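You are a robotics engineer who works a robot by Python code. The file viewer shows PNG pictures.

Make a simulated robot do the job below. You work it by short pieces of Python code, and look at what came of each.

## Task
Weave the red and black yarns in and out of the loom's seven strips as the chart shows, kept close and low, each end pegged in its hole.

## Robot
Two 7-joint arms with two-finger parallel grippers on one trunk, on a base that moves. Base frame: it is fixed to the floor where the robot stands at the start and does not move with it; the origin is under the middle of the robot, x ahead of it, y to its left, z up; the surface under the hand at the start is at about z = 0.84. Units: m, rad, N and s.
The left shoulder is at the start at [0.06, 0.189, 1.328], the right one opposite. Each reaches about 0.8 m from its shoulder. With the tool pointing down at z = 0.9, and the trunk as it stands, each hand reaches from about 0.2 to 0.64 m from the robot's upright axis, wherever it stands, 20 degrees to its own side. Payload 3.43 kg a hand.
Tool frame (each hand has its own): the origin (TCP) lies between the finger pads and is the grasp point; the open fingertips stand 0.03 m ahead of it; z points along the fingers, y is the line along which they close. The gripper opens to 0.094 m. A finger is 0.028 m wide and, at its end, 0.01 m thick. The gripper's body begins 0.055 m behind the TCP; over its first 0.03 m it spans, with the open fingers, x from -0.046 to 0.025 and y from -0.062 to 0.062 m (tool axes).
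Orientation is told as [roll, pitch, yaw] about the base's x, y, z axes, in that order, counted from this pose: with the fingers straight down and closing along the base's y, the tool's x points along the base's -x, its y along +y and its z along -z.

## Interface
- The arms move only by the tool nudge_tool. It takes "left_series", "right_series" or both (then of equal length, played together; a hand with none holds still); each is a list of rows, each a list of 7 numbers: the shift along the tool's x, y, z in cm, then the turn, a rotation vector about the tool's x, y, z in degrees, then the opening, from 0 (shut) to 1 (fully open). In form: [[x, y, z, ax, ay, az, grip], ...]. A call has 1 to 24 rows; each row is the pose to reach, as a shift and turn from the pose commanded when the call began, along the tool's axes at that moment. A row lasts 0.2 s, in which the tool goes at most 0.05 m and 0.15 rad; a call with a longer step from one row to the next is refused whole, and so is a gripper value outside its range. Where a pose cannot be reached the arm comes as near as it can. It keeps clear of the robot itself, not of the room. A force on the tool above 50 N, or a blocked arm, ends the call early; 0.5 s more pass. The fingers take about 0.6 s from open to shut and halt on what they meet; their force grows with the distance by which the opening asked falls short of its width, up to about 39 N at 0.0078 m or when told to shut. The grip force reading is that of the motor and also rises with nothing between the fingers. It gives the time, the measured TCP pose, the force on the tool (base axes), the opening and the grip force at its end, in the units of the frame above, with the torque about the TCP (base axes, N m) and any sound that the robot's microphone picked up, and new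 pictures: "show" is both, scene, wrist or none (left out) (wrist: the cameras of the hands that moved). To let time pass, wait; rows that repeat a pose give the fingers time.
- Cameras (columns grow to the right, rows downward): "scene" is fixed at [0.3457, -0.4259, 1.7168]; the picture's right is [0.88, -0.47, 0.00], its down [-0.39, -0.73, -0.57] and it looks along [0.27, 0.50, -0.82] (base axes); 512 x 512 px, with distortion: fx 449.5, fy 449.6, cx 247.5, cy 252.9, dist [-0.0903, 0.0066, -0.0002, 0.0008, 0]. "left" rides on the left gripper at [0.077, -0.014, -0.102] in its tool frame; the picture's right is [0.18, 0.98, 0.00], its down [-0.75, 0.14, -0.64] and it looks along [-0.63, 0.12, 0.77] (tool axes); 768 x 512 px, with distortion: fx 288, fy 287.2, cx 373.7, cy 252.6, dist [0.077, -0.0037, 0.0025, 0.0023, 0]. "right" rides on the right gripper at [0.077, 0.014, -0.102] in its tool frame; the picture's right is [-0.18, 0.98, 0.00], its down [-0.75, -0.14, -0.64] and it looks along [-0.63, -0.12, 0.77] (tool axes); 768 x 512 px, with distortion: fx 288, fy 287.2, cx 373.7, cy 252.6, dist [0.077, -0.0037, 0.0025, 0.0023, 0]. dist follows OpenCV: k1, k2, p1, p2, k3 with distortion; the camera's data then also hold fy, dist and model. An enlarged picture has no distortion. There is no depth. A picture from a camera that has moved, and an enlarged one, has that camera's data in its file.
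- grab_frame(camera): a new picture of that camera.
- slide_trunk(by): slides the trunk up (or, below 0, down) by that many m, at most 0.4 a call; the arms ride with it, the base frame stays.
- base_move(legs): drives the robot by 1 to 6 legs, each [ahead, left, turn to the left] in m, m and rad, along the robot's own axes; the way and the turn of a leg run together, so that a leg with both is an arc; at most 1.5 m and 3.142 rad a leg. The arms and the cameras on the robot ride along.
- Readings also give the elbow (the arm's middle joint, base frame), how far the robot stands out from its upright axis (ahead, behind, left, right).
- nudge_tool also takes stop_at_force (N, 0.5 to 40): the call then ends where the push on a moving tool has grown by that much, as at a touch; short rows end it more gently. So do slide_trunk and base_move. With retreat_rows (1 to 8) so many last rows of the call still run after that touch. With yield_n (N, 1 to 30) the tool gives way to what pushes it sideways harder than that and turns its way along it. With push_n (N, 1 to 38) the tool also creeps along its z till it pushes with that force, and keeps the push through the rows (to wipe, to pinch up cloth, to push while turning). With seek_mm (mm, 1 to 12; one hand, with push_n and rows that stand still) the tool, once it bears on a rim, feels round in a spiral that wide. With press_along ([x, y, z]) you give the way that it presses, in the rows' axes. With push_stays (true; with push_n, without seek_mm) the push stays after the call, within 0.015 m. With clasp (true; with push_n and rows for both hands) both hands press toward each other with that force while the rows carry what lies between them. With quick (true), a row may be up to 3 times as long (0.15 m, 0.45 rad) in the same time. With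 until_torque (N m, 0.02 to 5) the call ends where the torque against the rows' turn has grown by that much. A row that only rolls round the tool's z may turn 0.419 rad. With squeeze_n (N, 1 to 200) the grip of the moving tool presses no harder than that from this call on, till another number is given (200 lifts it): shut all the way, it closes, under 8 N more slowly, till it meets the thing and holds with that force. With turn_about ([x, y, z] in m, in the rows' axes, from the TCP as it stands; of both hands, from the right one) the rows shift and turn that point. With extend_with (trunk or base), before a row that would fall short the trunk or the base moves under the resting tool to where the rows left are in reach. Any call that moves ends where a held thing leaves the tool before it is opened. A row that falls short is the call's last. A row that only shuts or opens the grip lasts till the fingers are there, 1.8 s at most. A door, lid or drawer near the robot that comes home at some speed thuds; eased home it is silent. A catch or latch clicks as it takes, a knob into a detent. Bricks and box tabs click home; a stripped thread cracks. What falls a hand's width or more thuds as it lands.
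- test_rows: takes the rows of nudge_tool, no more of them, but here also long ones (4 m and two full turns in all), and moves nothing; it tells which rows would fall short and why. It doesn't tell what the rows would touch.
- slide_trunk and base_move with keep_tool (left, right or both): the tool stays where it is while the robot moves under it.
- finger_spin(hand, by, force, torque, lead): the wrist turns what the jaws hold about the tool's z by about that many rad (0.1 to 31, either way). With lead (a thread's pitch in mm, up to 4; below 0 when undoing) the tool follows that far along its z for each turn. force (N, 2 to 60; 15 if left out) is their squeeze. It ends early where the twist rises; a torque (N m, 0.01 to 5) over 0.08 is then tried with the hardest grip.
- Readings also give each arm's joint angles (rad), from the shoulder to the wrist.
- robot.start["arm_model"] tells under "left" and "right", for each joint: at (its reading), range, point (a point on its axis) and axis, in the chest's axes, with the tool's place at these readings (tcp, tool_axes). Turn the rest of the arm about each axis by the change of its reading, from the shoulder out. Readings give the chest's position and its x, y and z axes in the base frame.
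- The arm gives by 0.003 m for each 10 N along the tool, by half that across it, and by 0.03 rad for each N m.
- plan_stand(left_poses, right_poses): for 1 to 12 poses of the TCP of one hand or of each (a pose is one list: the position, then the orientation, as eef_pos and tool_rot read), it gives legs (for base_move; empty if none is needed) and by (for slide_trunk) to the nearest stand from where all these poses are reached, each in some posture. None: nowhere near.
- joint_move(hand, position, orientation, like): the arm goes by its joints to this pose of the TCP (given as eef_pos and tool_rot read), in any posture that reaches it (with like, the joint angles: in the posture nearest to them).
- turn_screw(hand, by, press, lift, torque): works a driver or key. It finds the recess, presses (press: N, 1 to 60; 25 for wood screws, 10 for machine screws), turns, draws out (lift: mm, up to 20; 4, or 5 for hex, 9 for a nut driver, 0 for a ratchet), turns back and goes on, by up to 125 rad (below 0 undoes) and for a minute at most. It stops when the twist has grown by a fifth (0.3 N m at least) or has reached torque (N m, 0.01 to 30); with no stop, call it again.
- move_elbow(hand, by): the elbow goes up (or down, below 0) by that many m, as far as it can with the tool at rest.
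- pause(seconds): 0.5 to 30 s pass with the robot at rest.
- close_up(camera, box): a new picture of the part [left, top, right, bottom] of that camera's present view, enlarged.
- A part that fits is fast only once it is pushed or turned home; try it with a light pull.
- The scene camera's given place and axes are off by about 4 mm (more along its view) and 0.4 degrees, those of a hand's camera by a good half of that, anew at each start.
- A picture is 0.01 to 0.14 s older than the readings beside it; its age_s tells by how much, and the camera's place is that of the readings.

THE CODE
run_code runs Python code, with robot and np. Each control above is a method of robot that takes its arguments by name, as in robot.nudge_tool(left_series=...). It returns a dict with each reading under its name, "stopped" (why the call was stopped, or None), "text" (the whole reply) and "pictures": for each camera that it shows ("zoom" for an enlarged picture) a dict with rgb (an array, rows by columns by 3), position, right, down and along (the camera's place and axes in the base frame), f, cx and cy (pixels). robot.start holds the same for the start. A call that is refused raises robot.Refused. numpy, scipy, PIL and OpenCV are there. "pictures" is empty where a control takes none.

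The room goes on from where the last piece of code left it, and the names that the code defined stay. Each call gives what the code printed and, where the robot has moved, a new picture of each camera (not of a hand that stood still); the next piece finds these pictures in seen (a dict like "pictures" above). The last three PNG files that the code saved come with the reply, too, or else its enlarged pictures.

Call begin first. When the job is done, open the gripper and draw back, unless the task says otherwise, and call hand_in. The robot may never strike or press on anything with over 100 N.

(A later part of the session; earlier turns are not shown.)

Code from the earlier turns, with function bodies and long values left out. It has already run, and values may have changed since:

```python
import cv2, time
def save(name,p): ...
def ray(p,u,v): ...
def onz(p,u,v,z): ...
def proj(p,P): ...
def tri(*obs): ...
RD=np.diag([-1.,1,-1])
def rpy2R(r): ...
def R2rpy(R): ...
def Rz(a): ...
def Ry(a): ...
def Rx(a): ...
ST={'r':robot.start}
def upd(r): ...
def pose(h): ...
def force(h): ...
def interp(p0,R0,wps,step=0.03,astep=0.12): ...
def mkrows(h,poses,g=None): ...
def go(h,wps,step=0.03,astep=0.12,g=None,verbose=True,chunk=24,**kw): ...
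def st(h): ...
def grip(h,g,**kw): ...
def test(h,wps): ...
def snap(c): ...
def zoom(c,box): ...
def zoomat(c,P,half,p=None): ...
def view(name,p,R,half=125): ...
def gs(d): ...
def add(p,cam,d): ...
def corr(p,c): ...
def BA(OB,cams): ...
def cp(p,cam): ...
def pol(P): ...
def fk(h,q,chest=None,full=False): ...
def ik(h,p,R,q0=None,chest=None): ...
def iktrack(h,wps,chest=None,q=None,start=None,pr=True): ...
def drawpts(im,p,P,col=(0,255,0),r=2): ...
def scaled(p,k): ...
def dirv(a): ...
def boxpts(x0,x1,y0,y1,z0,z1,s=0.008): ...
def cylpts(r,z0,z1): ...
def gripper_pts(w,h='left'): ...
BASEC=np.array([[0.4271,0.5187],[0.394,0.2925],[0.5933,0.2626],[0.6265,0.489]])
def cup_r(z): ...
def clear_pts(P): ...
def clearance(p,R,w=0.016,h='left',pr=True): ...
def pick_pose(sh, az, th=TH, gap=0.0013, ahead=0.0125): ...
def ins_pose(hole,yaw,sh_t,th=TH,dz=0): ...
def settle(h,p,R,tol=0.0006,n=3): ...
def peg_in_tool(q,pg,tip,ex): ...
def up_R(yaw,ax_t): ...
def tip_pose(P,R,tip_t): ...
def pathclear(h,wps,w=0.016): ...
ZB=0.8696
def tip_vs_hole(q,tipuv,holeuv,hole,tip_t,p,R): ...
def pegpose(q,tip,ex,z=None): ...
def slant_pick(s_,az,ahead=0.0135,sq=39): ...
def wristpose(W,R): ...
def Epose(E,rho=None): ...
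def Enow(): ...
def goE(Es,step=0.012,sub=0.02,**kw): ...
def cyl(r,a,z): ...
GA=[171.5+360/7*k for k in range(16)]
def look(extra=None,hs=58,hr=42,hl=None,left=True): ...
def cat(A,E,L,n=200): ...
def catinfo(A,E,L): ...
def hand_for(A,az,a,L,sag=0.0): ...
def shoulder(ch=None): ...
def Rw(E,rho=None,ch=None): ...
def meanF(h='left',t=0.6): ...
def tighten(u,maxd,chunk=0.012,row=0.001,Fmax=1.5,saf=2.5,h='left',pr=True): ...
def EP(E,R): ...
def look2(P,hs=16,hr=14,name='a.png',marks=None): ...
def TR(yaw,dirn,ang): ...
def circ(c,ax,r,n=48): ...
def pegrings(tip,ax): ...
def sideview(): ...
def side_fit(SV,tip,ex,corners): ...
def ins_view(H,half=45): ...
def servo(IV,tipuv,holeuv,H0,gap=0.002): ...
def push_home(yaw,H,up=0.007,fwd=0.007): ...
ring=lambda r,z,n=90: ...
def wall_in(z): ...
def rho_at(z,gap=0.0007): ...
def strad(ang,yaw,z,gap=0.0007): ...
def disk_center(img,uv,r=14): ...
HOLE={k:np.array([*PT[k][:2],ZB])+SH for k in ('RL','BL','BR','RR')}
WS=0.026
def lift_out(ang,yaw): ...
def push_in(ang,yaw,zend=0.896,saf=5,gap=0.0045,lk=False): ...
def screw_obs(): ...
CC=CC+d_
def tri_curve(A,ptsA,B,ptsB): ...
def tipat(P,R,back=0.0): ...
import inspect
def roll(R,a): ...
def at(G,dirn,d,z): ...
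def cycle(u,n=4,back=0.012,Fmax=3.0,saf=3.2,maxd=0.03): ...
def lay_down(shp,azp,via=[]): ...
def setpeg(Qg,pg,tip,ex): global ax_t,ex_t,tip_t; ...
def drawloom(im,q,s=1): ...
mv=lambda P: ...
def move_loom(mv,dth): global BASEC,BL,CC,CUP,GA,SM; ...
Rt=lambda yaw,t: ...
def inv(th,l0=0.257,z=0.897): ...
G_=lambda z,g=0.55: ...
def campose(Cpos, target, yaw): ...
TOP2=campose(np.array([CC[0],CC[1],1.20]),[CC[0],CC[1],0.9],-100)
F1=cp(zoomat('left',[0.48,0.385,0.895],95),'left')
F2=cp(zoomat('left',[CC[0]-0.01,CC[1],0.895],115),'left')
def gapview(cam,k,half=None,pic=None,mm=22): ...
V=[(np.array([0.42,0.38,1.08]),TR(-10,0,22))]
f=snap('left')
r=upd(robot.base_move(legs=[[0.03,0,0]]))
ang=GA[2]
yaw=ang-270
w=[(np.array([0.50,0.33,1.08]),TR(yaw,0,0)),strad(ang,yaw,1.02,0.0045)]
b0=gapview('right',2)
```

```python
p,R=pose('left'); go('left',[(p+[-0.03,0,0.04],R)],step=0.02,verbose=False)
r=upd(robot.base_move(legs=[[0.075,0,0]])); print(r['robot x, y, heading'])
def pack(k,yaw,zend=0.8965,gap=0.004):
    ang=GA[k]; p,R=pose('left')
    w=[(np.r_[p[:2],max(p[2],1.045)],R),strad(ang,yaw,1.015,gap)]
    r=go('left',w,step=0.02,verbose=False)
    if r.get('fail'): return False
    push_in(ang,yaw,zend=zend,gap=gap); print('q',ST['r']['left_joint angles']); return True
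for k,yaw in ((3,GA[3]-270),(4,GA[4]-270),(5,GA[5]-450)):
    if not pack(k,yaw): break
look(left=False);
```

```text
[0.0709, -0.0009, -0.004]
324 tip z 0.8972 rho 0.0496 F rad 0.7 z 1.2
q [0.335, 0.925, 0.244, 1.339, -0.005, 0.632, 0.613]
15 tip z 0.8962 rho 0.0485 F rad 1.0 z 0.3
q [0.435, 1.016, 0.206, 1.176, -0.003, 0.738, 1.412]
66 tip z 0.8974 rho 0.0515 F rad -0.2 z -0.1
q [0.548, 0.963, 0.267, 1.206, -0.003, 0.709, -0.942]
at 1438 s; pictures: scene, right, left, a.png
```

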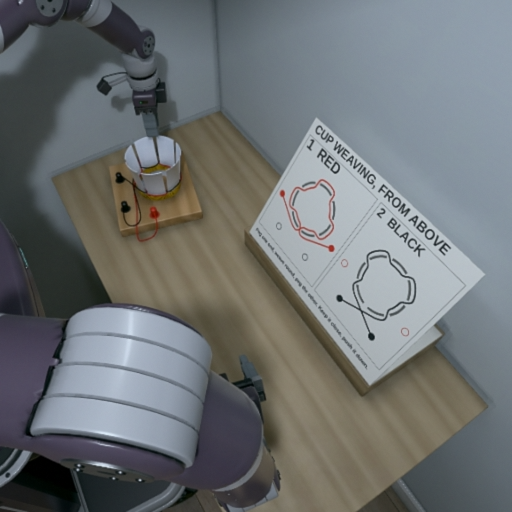

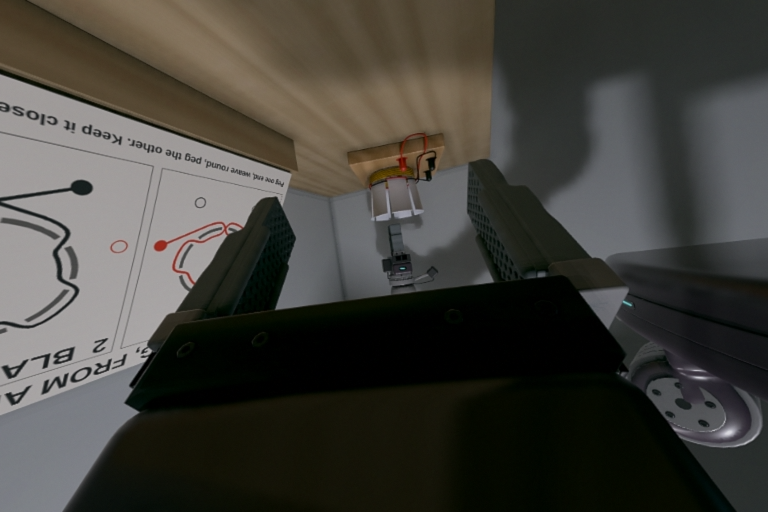

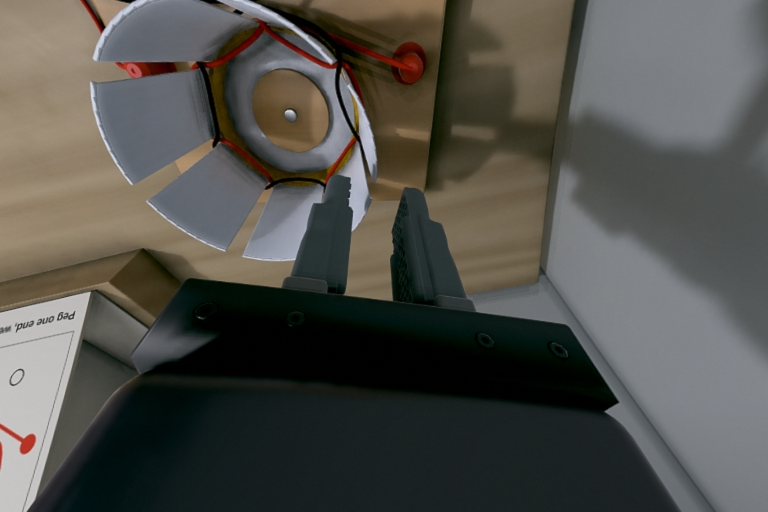

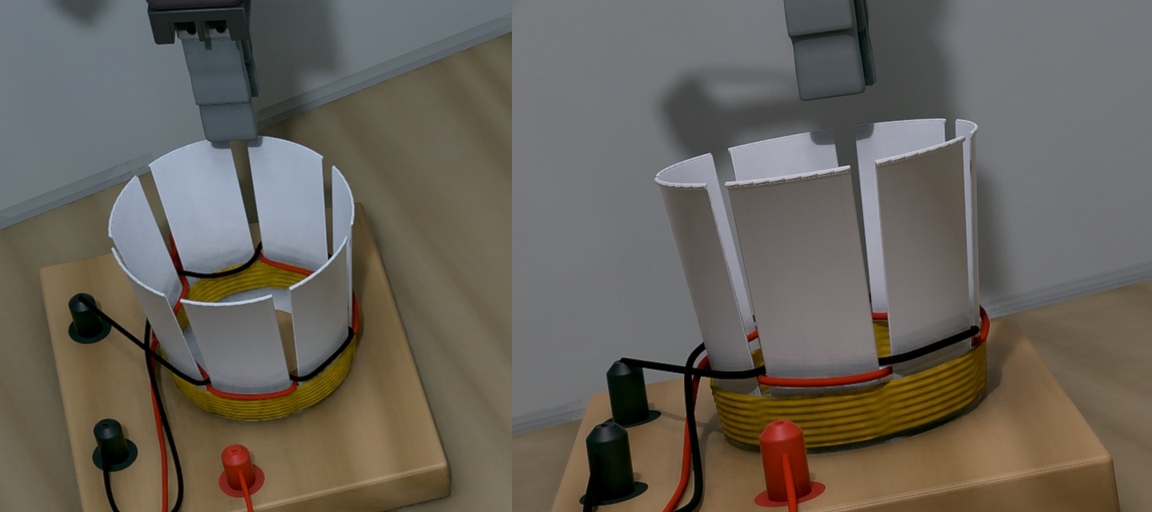

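```python
for k,yaw in ((6,GA[6]-450),(0,GA[0]-90),(1,GA[1]-270)):
    if not pack(k,yaw): break
p,R=pose('left')
V=[(np.r_[p[:2],1.07],R),(np.array([0.44,0.38,1.085]),TR(-10,0,12))]
iktrack('left',V); go('left',V,step=0.025,g=1.0)
f=snap('left')
save('a.png',np.hstack([gapview('left',k,pic=f) for k in (3,4,5)]))
save('b.png',np.hstack([gapview('right',k) for k in (1,2)]+[gapview('left',0,pic=f)]))
save('c.png',np.hstack([gapview('scene',k) for k in (5,6,2)]))
```

```text
118 tip z 0.8961 rho 0.0479 F rad 0.4 z 1.2
q [0.613, 0.805, 0.384, 1.415, 0.0, 0.534, -0.124]
169 tip z 0.8955 rho 0.0485 F rad -0.3 z -0.7
q [0.562, 0.646, 0.497, 1.607, -0.003, 0.387, 0.829]
221 tip z 0.8964 rho 0.0491 F rad -0.2 z 0.8
q [0.415, 0.602, 0.541, 1.646, -0.002, 0.347, -1.265]
[0.481 0.338 1.07 ] q [ 0.42  0.51  0.5   1.68  0.    0.45 -1.27] err 0.0000 0.000 wrist [0.48  0.337 1.275]
[0.44  0.38  1.085] q [ 0.64  0.28  0.69  1.79  0.53  0.25 -1.31] err 0.0000 0.000 wrist [0.397 0.38  1.286]
left t 1490.5 p [0.4381 0.3809 1.0842] rpy [  1.8 -11.7  -9.8] F [0.0, 0.4, -0.8] w 0.0938 gf 0.1 q [0.642, 0.286, 0.674, 1.808, 0.553, 0.241, -1.335] el [0.2908, 0.3056, 1.5258]
at 1490 s; pictures: scene, left, a.png, b.png, c.png
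```

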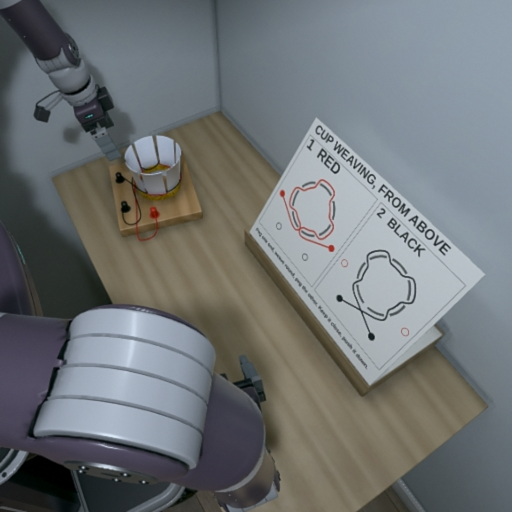

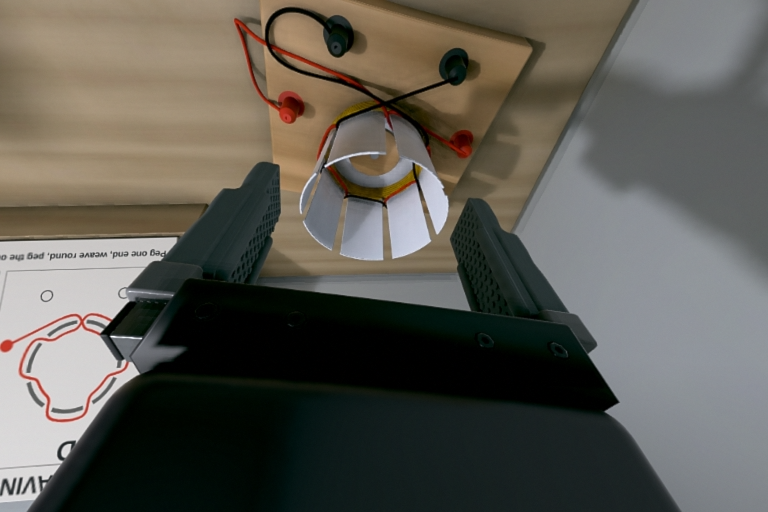

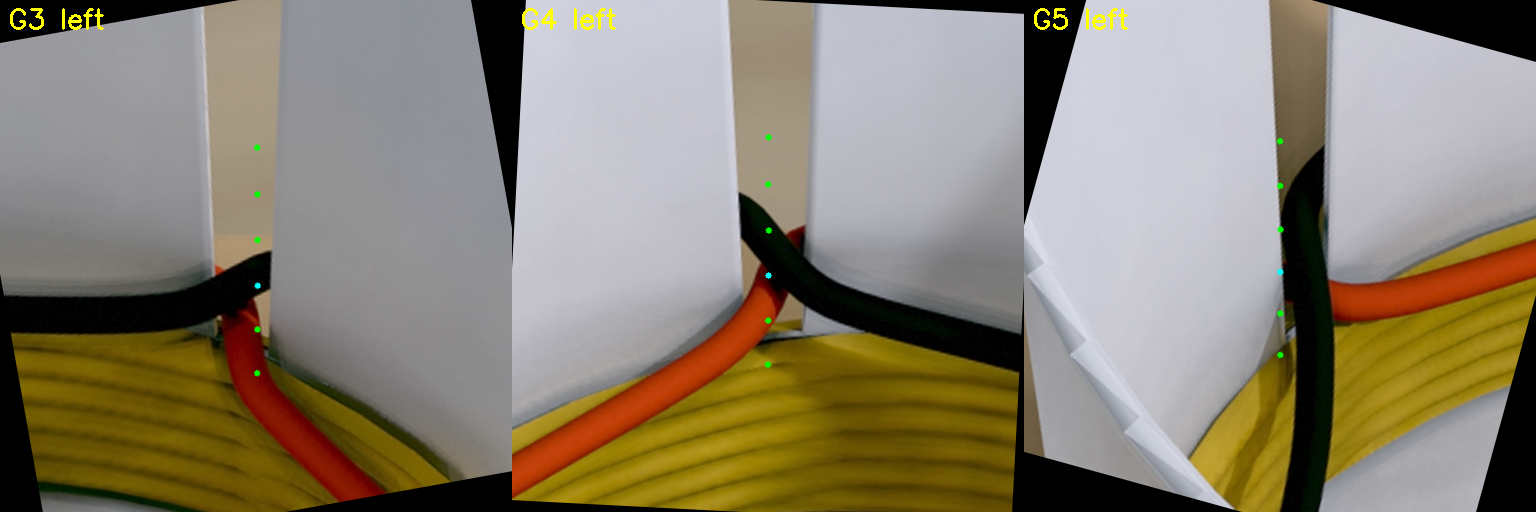

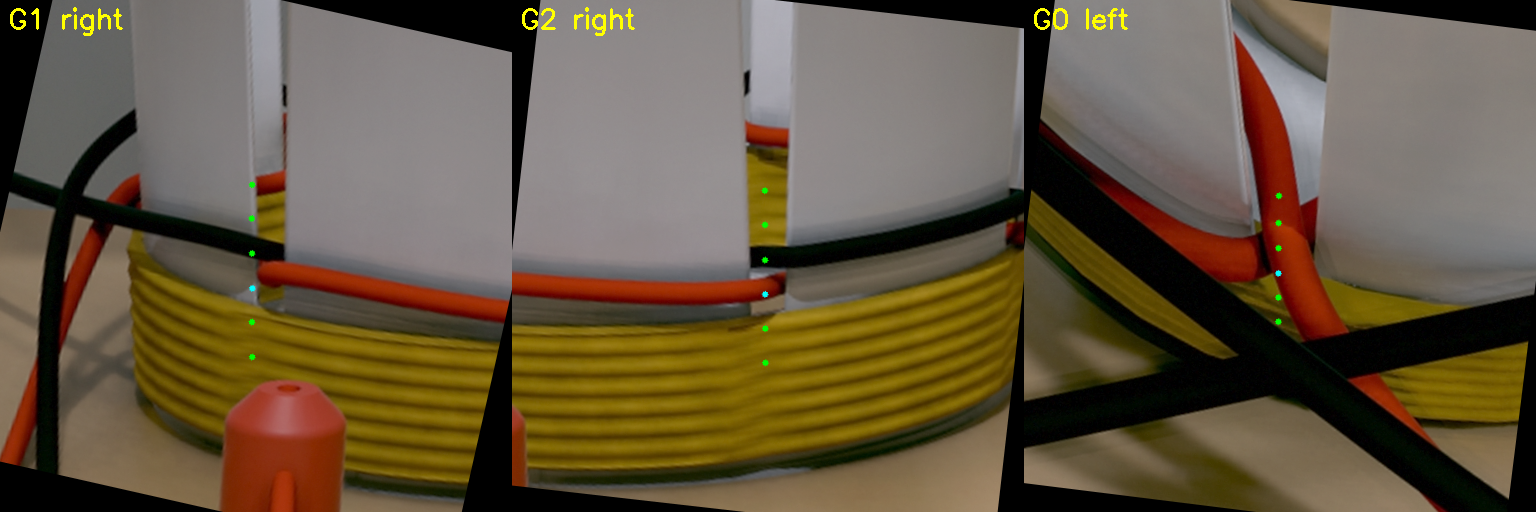

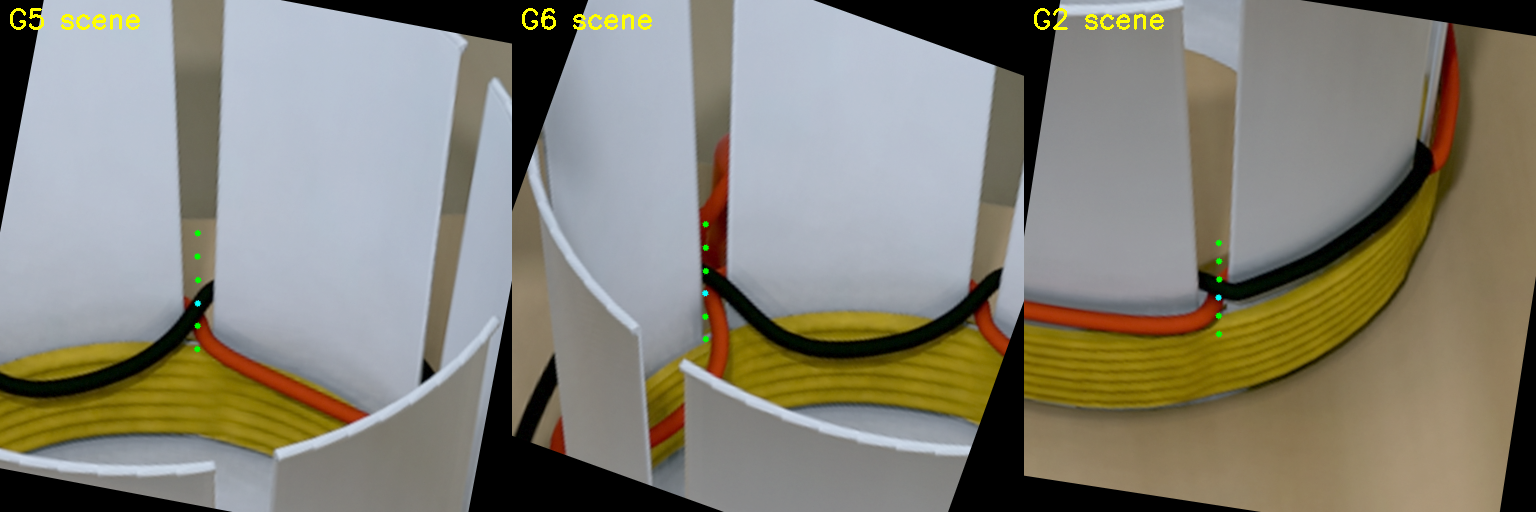

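```python
f=snap('left'); F1=cp(zoomat('left',[0.455,0.345,0.88],85,f),'left')
iktrack('left',[TOP2]); go('left',[(TOP2[0]+[0,0.012,0],TOP2[1])],step=0.025)
F2=cp(zoomat('left',[CC[0],CC[1],0.895],100),'left'); im=np.ascontiguousarray(G_(F2,0.8))
for r_,c in ((0.040,(0,255,0)),(0.045,(0,255,255)),(0.05,(255,0,255))): drawpts(im,F2,[cyl(r_,a,0.897) for a in range(0,360,8)],c,r=1)
save('b.png',im); save('a.png',G_(F1,0.8))
```

```text
[0.529 0.329 1.083] q [ 0.24  0.56  0.49  1.54 -0.44  0.55 -1.61] err 0.0000 0.000 wrist [0.531 0.282 1.283]
left t 1494.1 p [0.5304 0.3403 1.0822] rpy [  -3.    13.1 -100.4] F [0.1, 0.1, 0.3] w 0.0938 gf 0.1 q [0.267, 0.583, 0.435, 1.578, -0.456, 0.538, -1.614] el [0.3648, 0.2508, 1.4983]
at 1494 s; pictures: scene, left, b.png, a.png
```

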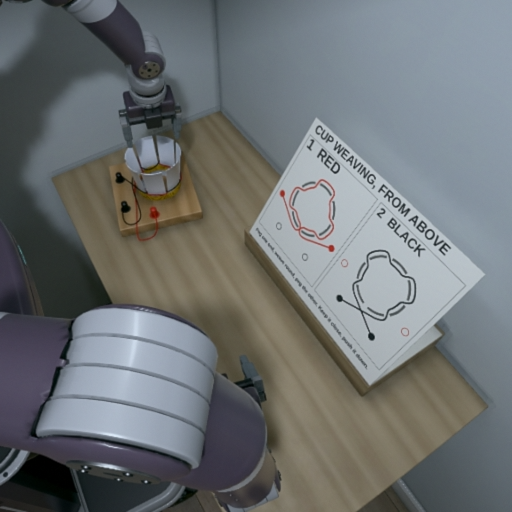

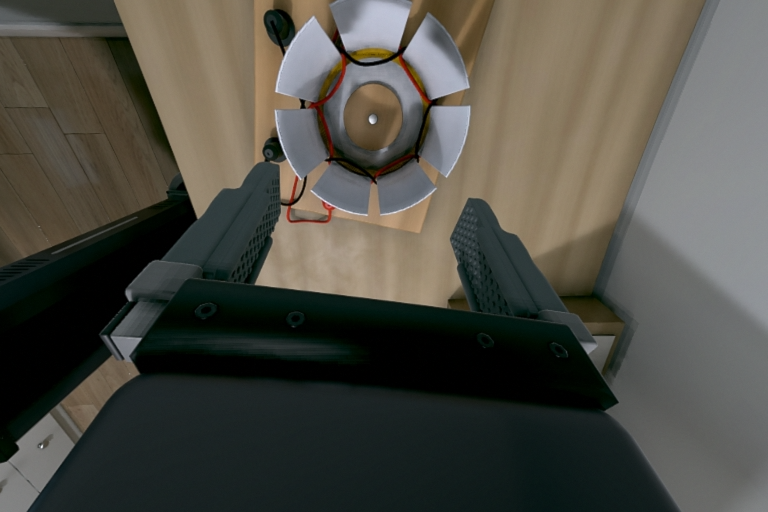

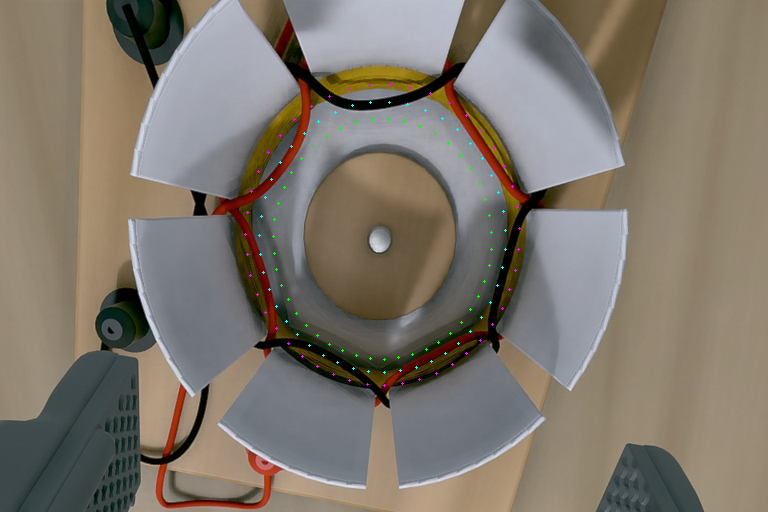

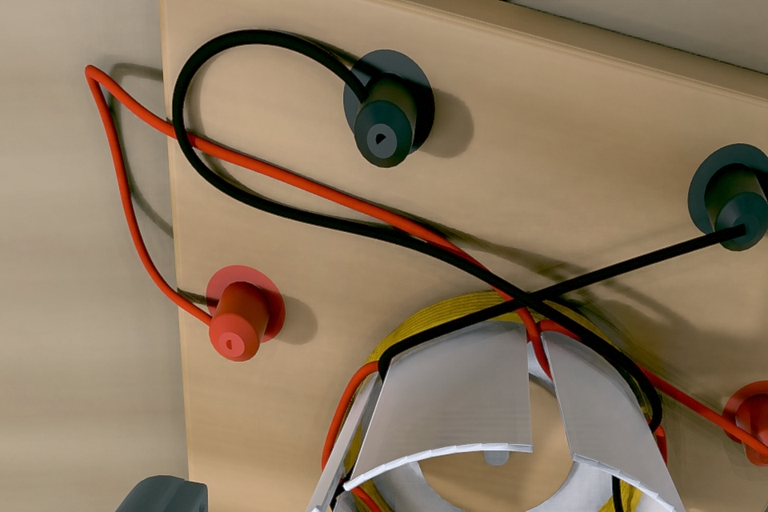

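```python
for nm,pts,z in (('black',[(330,60),(260,35),(205,52),(180,110),(183,138),(210,170),(300,215),(400,235)],0.8725),('red',[(183,138),(270,168),(380,212)],0.8715),('edge',[(162,20),(170,180),(185,420)],ZB),('hole',[(388,93),(245,303)],ZB)):
    print(nm,[onz(F1,u,v,z)[:2].round(4).tolist() for u,v in pts])
print(BASEC,HOLE)
```

```text
black [[0.4165, 0.3343], [0.4115, 0.3162], [0.4155, 0.3006], [0.429, 0.2904], [0.4358, 0.2895], [0.4438, 0.2954], [0.4554, 0.3203], [0.4604, 0.3506]]
red [[0.4362, 0.2892], [0.4432, 0.3131], [0.4544, 0.3447]]
edge [[0.4096, 0.29], [0.4478, 0.2819], [0.5277, 0.2662]]
hole [[0.4244, 0.3492], [0.484, 0.2972]]
[[0.4335 0.5177]
 [0.3917 0.2929]
 [0.5897 0.2554]
 [0.6316 0.4804]] {'RL': array([0.5172, 0.4773, 0.8696]), 'BL': array([0.4456, 0.4506, 0.8696]), 'BR': array([0.4263, 0.3484, 0.8696]), 'RR': array([0.4835, 0.2968, 0.8696])}
at 1494 s; pictures: none, as the robot has not moved
```

```python
go('left',[(np.array([0.52,0.33,1.12]),TR(-30,0,0)),(np.array([0.51,0.33,1.12]),TR(40,0,0))],step=0.025,g=0.05/0.094,verbose=False)
r=upd(robot.base_move(legs=[[-0.13,0,0]])); print(r['robot x, y, heading'])
r=upd(robot.slide_trunk(by=-0.07)); print(r['chest position']); st('left'); st('right')
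WH=0.05; YH=75
def fing(xy,z,yaw=None,w=None):
    yaw=YH if yaw is None else yaw; w=WH if w is None else w
    R=Rz(yaw)@RD; return np.r_[xy,z]-R@np.array([0,-(w/2+0.005),0.03]),R
w=[fing([0.429,0.316],0.96),fing([0.429,0.316],0.885)]
iktrack('left',w+[fing([0.395,0.28],0.871)]); pathclear('left',w,WH)
go('left',w,step=0.012)
p,R=pose('left'); P=p+R@np.array([0,-(WH/2+0.005),0.03])
def fview(P,hl=60):
    p,R=pose('left'); w_=ST['r']['left_grip_width']
    C=[p+R@np.array([x,-y,0.03]) for x in (-0.014,0.014) for y in (w_/2,w_/2+0.01)]; C0=[np.r_[c[:2],ZB] for c in C]
    out=[]
    for cam,h in (('left',hl),('right',26),('scene',28)):
        z=cp(zoomat(cam,P,h),cam); im=np.ascontiguousarray(G_(z,0.75)); drawpts(im,z,C0,(0,255,0),r=2)
        if cam=='right': im=im[::-1,::-1]
        out.append(im[:,64:704] if cam!='scene' else im)
    save('a.png',np.hstack(out))
fview([0.429,0.316,ZB])
```

```text
[-0.0601, -0.0002, -0.009]
[-0.056, -0.0003, 1.2422]
left t 1502.6 p [0.3785 0.3298 1.0503] rpy [-0.1  0.  39.8] F [-0.1, 0.7, -0.6] w 0.0503 gf 0.0 q [0.367, 0.461, 0.435, 1.632, 0.005, 0.616, 0.33] el [0.2038, 0.2656, 1.4556]
right t 1502.6 p [ 0.2808 -0.2087  0.9907] rpy [  0.5 -50.1  78.4] F [-0.2, 0.5, -0.1] w 0.094 gf 0.1 q [0.607, 0.494, 0.819, 1.712, -2.07, -0.927, 0.136] el [0.1964, -0.3251, 1.3885]
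[0.4   0.324 0.99 ] q [0.34 0.64 0.46 1.51 0.   0.53 0.98] err 0.0000 0.000 wrist [0.4   0.324 1.195]
[0.4   0.324 0.915] q [0.34 0.83 0.5  1.4  0.   0.41 0.97] err 0.0000 0.000 wrist [0.4   0.324 1.12 ]
[0.366 0.288 0.901] q [0.28 0.77 0.58 1.53 0.   0.26 1.03] err 0.0000 0.000 wrist [0.366 0.288 1.106]
{'cup': 17, 'wall': 215, 'back': 357, 'base': 15, 'table': 45}
left t 1505.7 p [0.4011 0.3252 0.9139] rpy [-0.2  0.3 75.1] F [0.9, -0.6, 0.3] w 0.0503 gf 0.0 q [0.339, 0.822, 0.503, 1.403, 0.014, 0.41, 0.965] el [0.2653, 0.2825, 1.3556]
at 1506 s; pictures: scene, right, left, a.png
```

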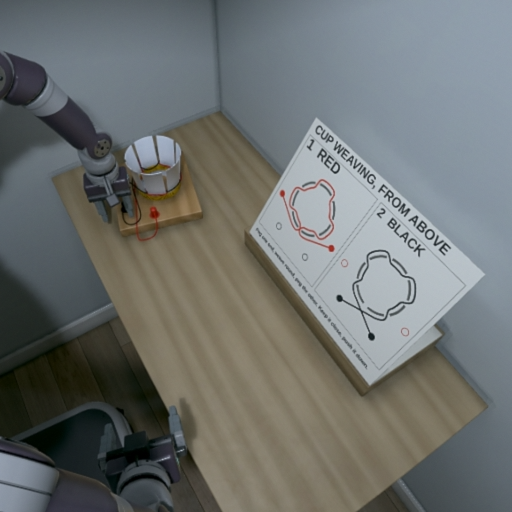

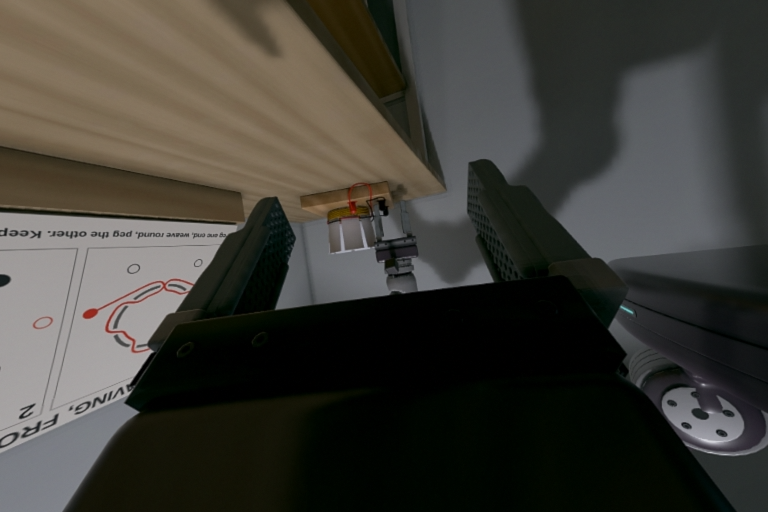

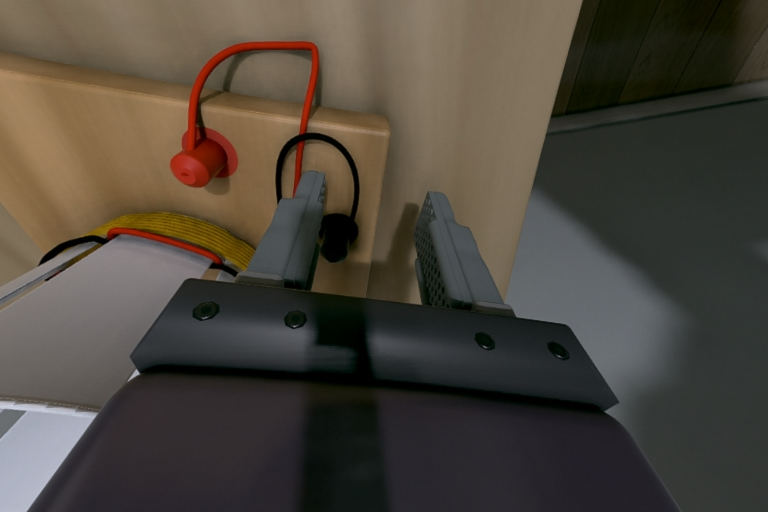

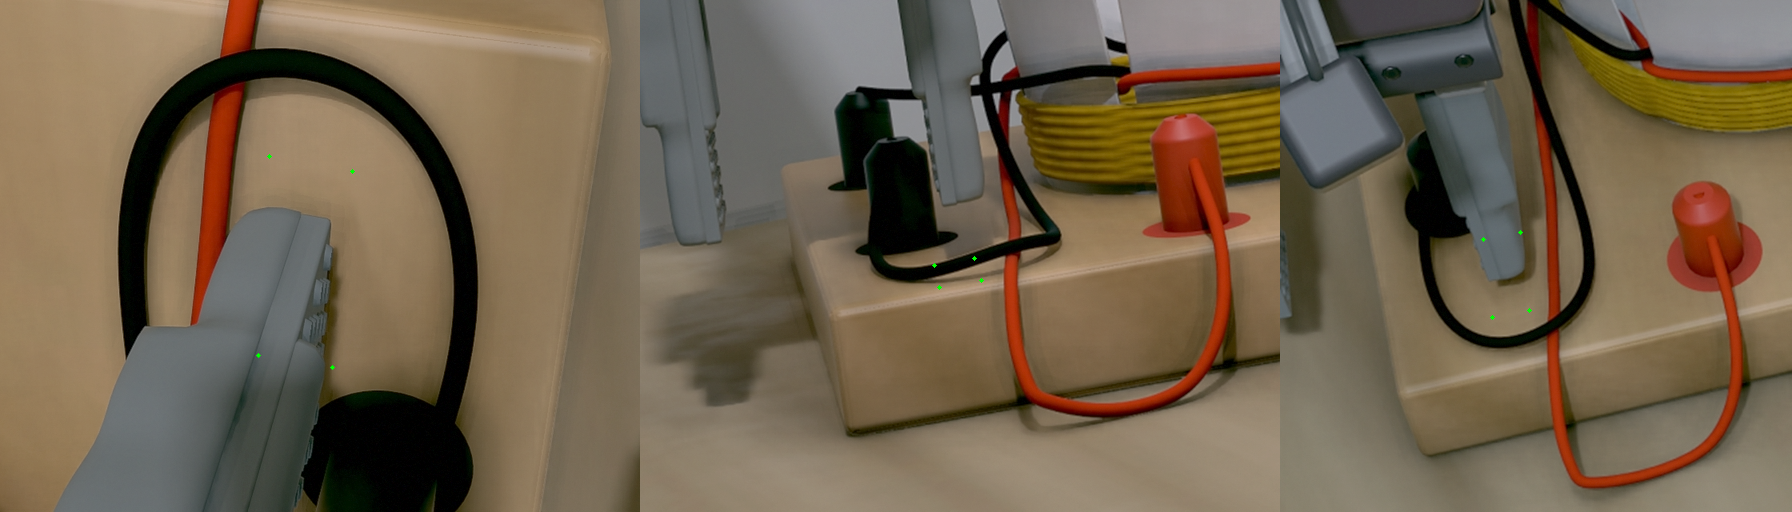

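```python
go('left',[fing([0.428,0.315],0.875)],step=0.003,verbose=False)
r=go('left',[fing([0.428,0.315],0.8712)],step=0.001,stop_at_force=3)
p,R=pose('left'); print('tip z',p[2]-0.03,meanF())
d,T=tighten(dirv(238),0.020,chunk=0.010,Fmax=1.6,saf=2.6)
p,R=pose('left'); P=p+R@np.array([0,-(WH/2+0.005),0.03]); print(P); fview(P,75)
```

```text
left t 1508.4 p [0.3986 0.3218 0.8995] rpy [ 0.   0.2 74.6] F [-0.1, -0.4, 0.8] w 0.0503 gf 0.1 q [0.332, 0.857, 0.511, 1.388, 0.01, 0.387, 0.965] el [0.2714, 0.2798, 1.3431]
tip z 0.8694999999999999 [-0.5  0.7  0.2]
d 5.1 T -0.98 [-1.2 -0.4  0.7] stopped in row 8 (left hand): the force on the tool changed 
[0.424 0.31  0.87 ]
at 1512 s; pictures: scene, left, a.png
```

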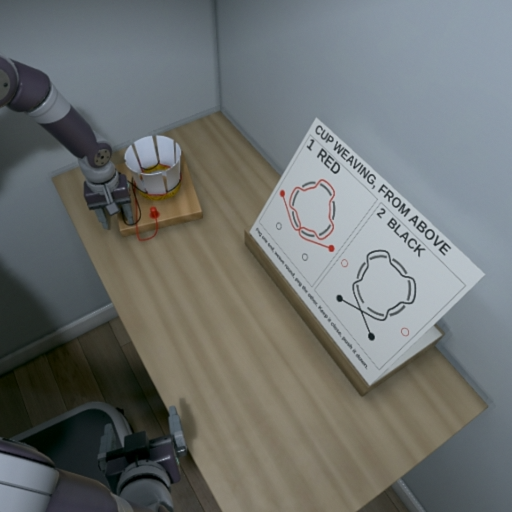

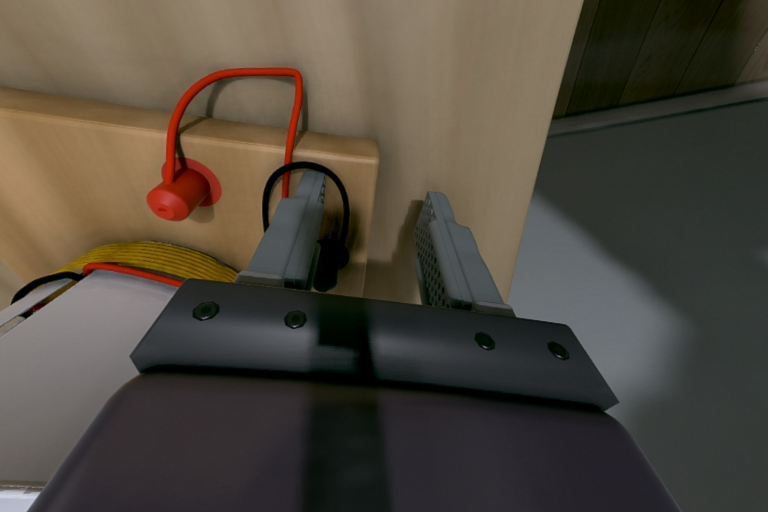

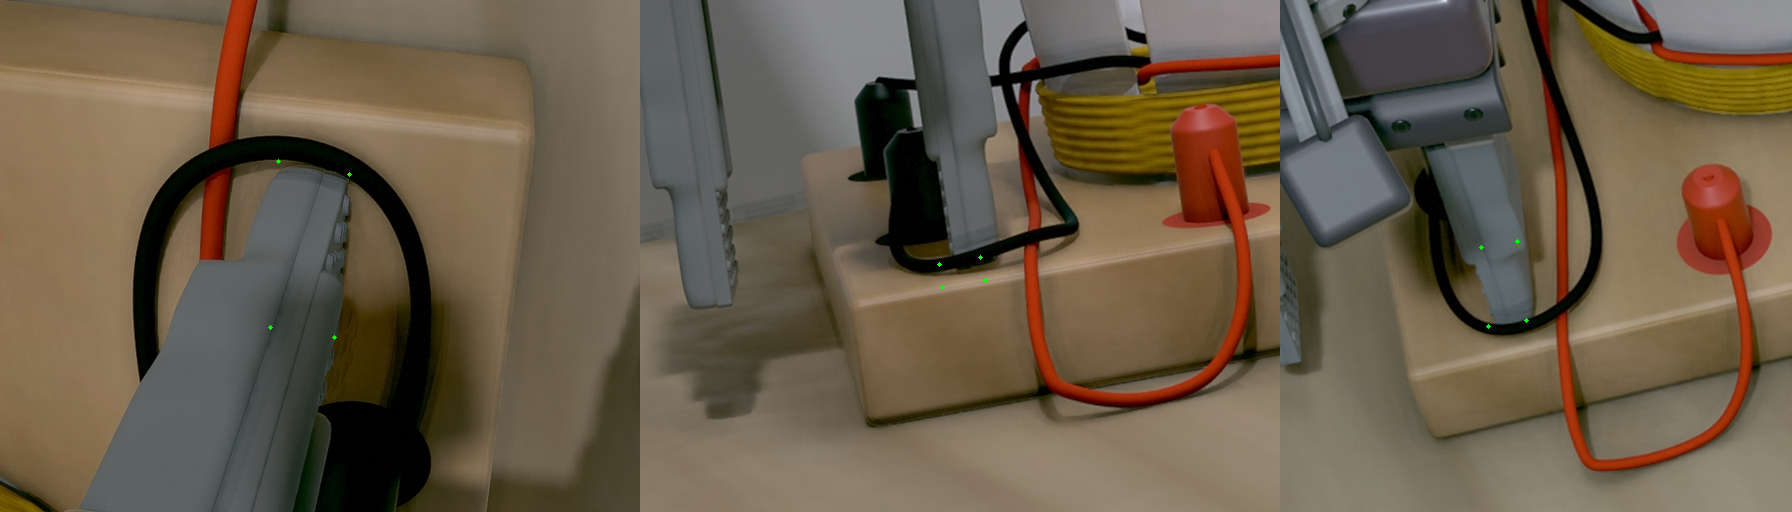

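```python
p,R=pose('left'); go('left',[(p+[0,0,0.001],R)],step=0.002,verbose=False)
d,T=tighten(dirv(238),0.018,chunk=0.009,Fmax=1.6,saf=3.0)
p,R=pose('left'); P=p+R@np.array([0,-(WH/2+0.005),0.03]); print(P); fview(P,75)
```

```text
d 11.5 T 1.01 [-0.5  1.5  0.3] 
d 18.3 T -0.33 [-1.1  0.3  0.1] 
[0.4145 0.2948 0.8706]
at 1519 s; pictures: scene, left, a.png
```

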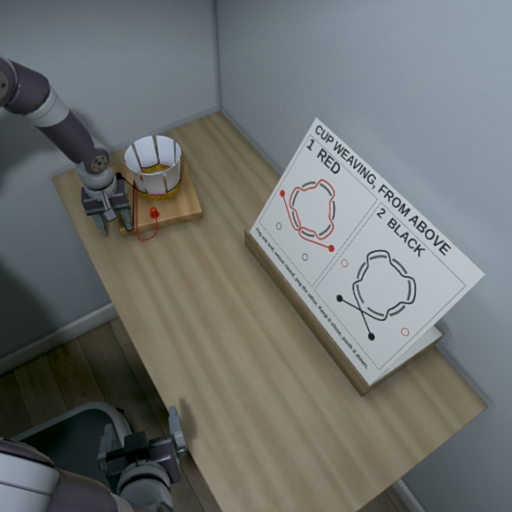

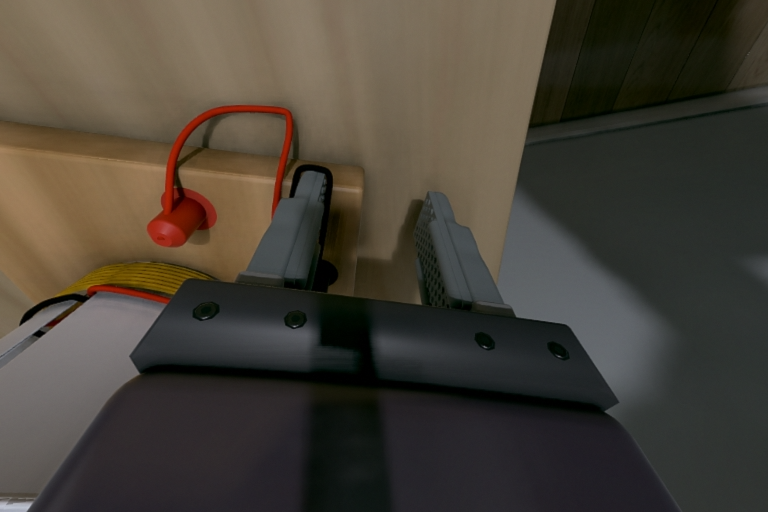

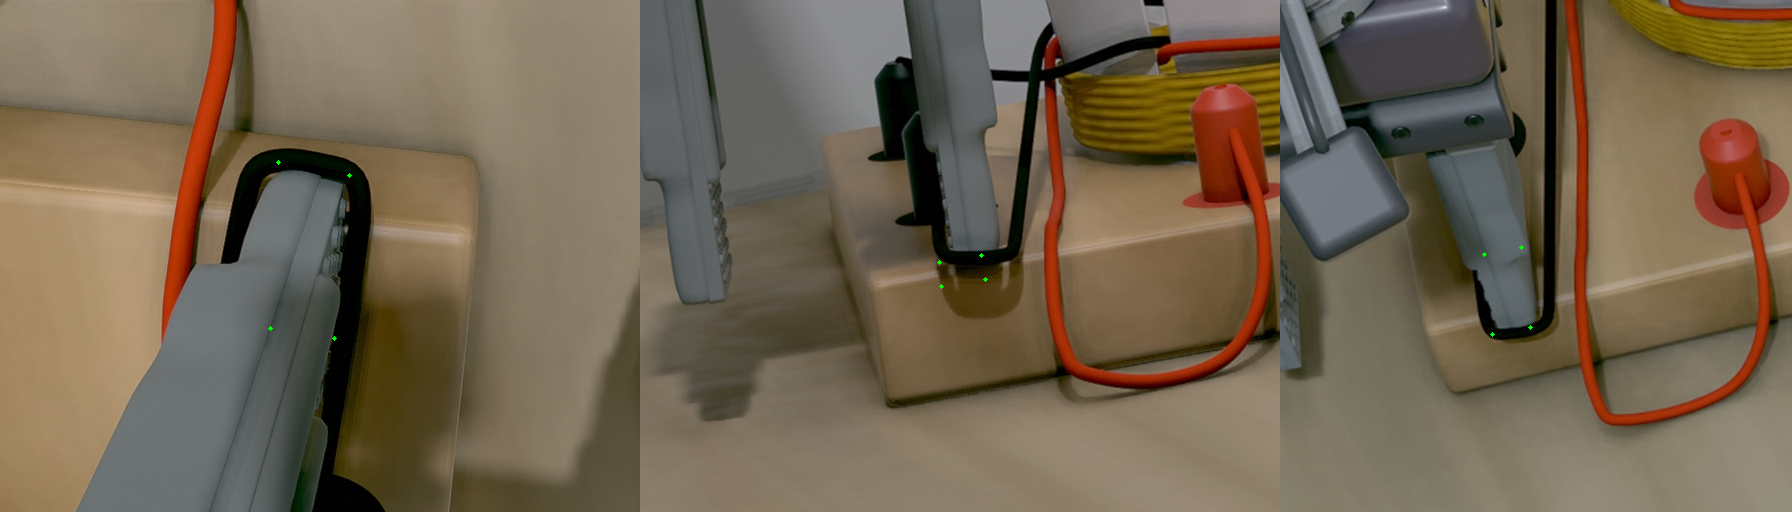

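```python
b0=gapview('scene',6,mm=30)
d,T=tighten(dirv(238),0.012,chunk=0.003,Fmax=1.8,saf=3.0)
p,R=pose('left'); P=p+R@np.array([0,-(WH/2+0.005),0.03]); print(P); fview(P,75)
save('b.png',np.hstack([b0,gapview('scene',6,mm=30)]))
```

```text
d 3.1 T 2.06 [1.  1.8 0.4] 
[0.4132 0.2919 0.8731]
at 1521 s; pictures: scene, a.png, b.png
```

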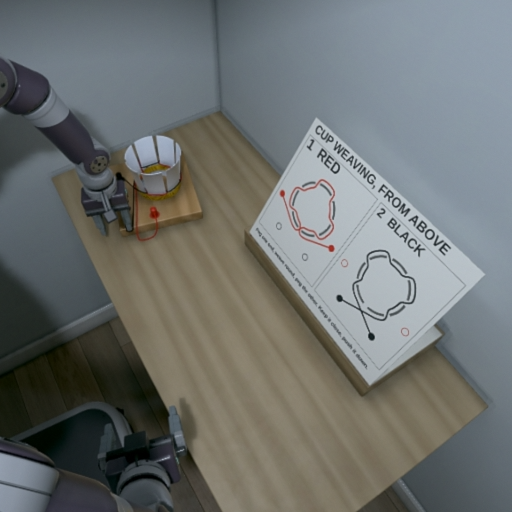

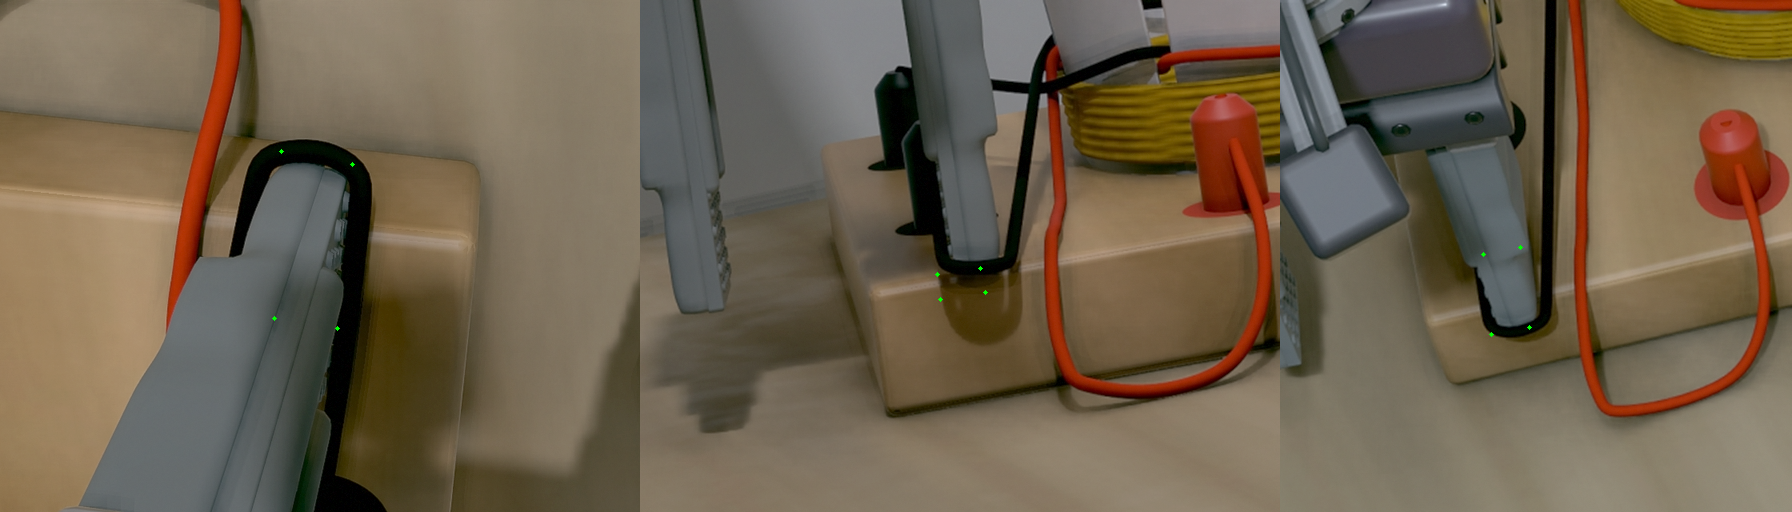

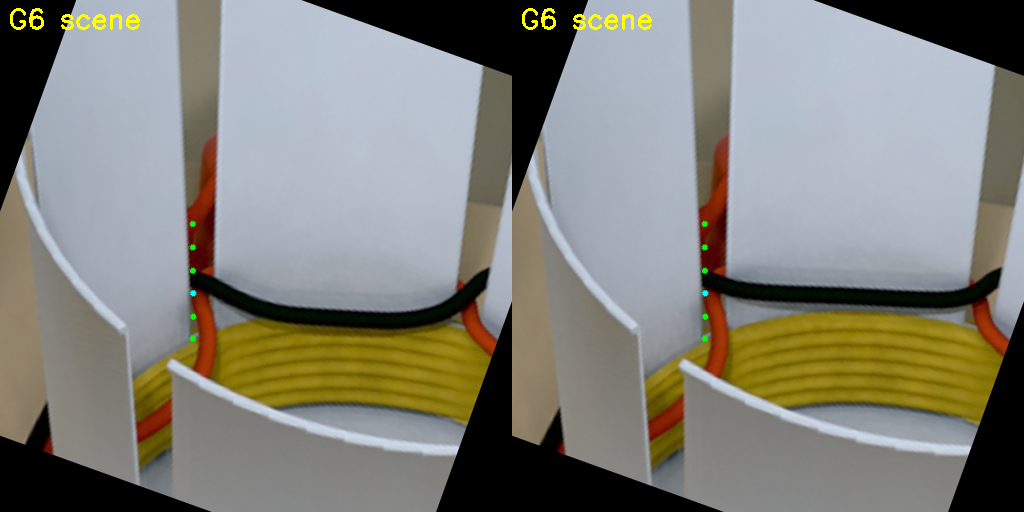

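```python
p,R=pose('left'); F0=meanF()
go('left',[(p+dirv(238)*0.002+[0,0,-0.001],R)],step=0.0007,stop_at_force=2.5,verbose=False); print(meanF())
p,R=pose('left')
go('left',[(p+dirv(70)*0.011+[0,0,0.001],R)],step=0.0015,verbose=False)
p,R=pose('left')
go('left',[(p+[0,0,0.04],R),(p+[0.01,-0.02,0.08],R)],step=0.003)
fview([0.44,0.30,ZB],85)
look('b.png',left=False);
```

```text
[1.2 2.1 0.2]
left t 1532.2 p [0.3968 0.2886 0.9819] rpy [ 0.   0.1 74.7] F [0.1, -0.5, 0.2] w 0.0503 gf 0.1 q [0.257, 0.614, 0.496, 1.55, 0.005, 0.48, 1.047] el [0.2431, 0.2503, 1.4099]
at 1532 s; pictures: scene, left, a.png, b.png
```

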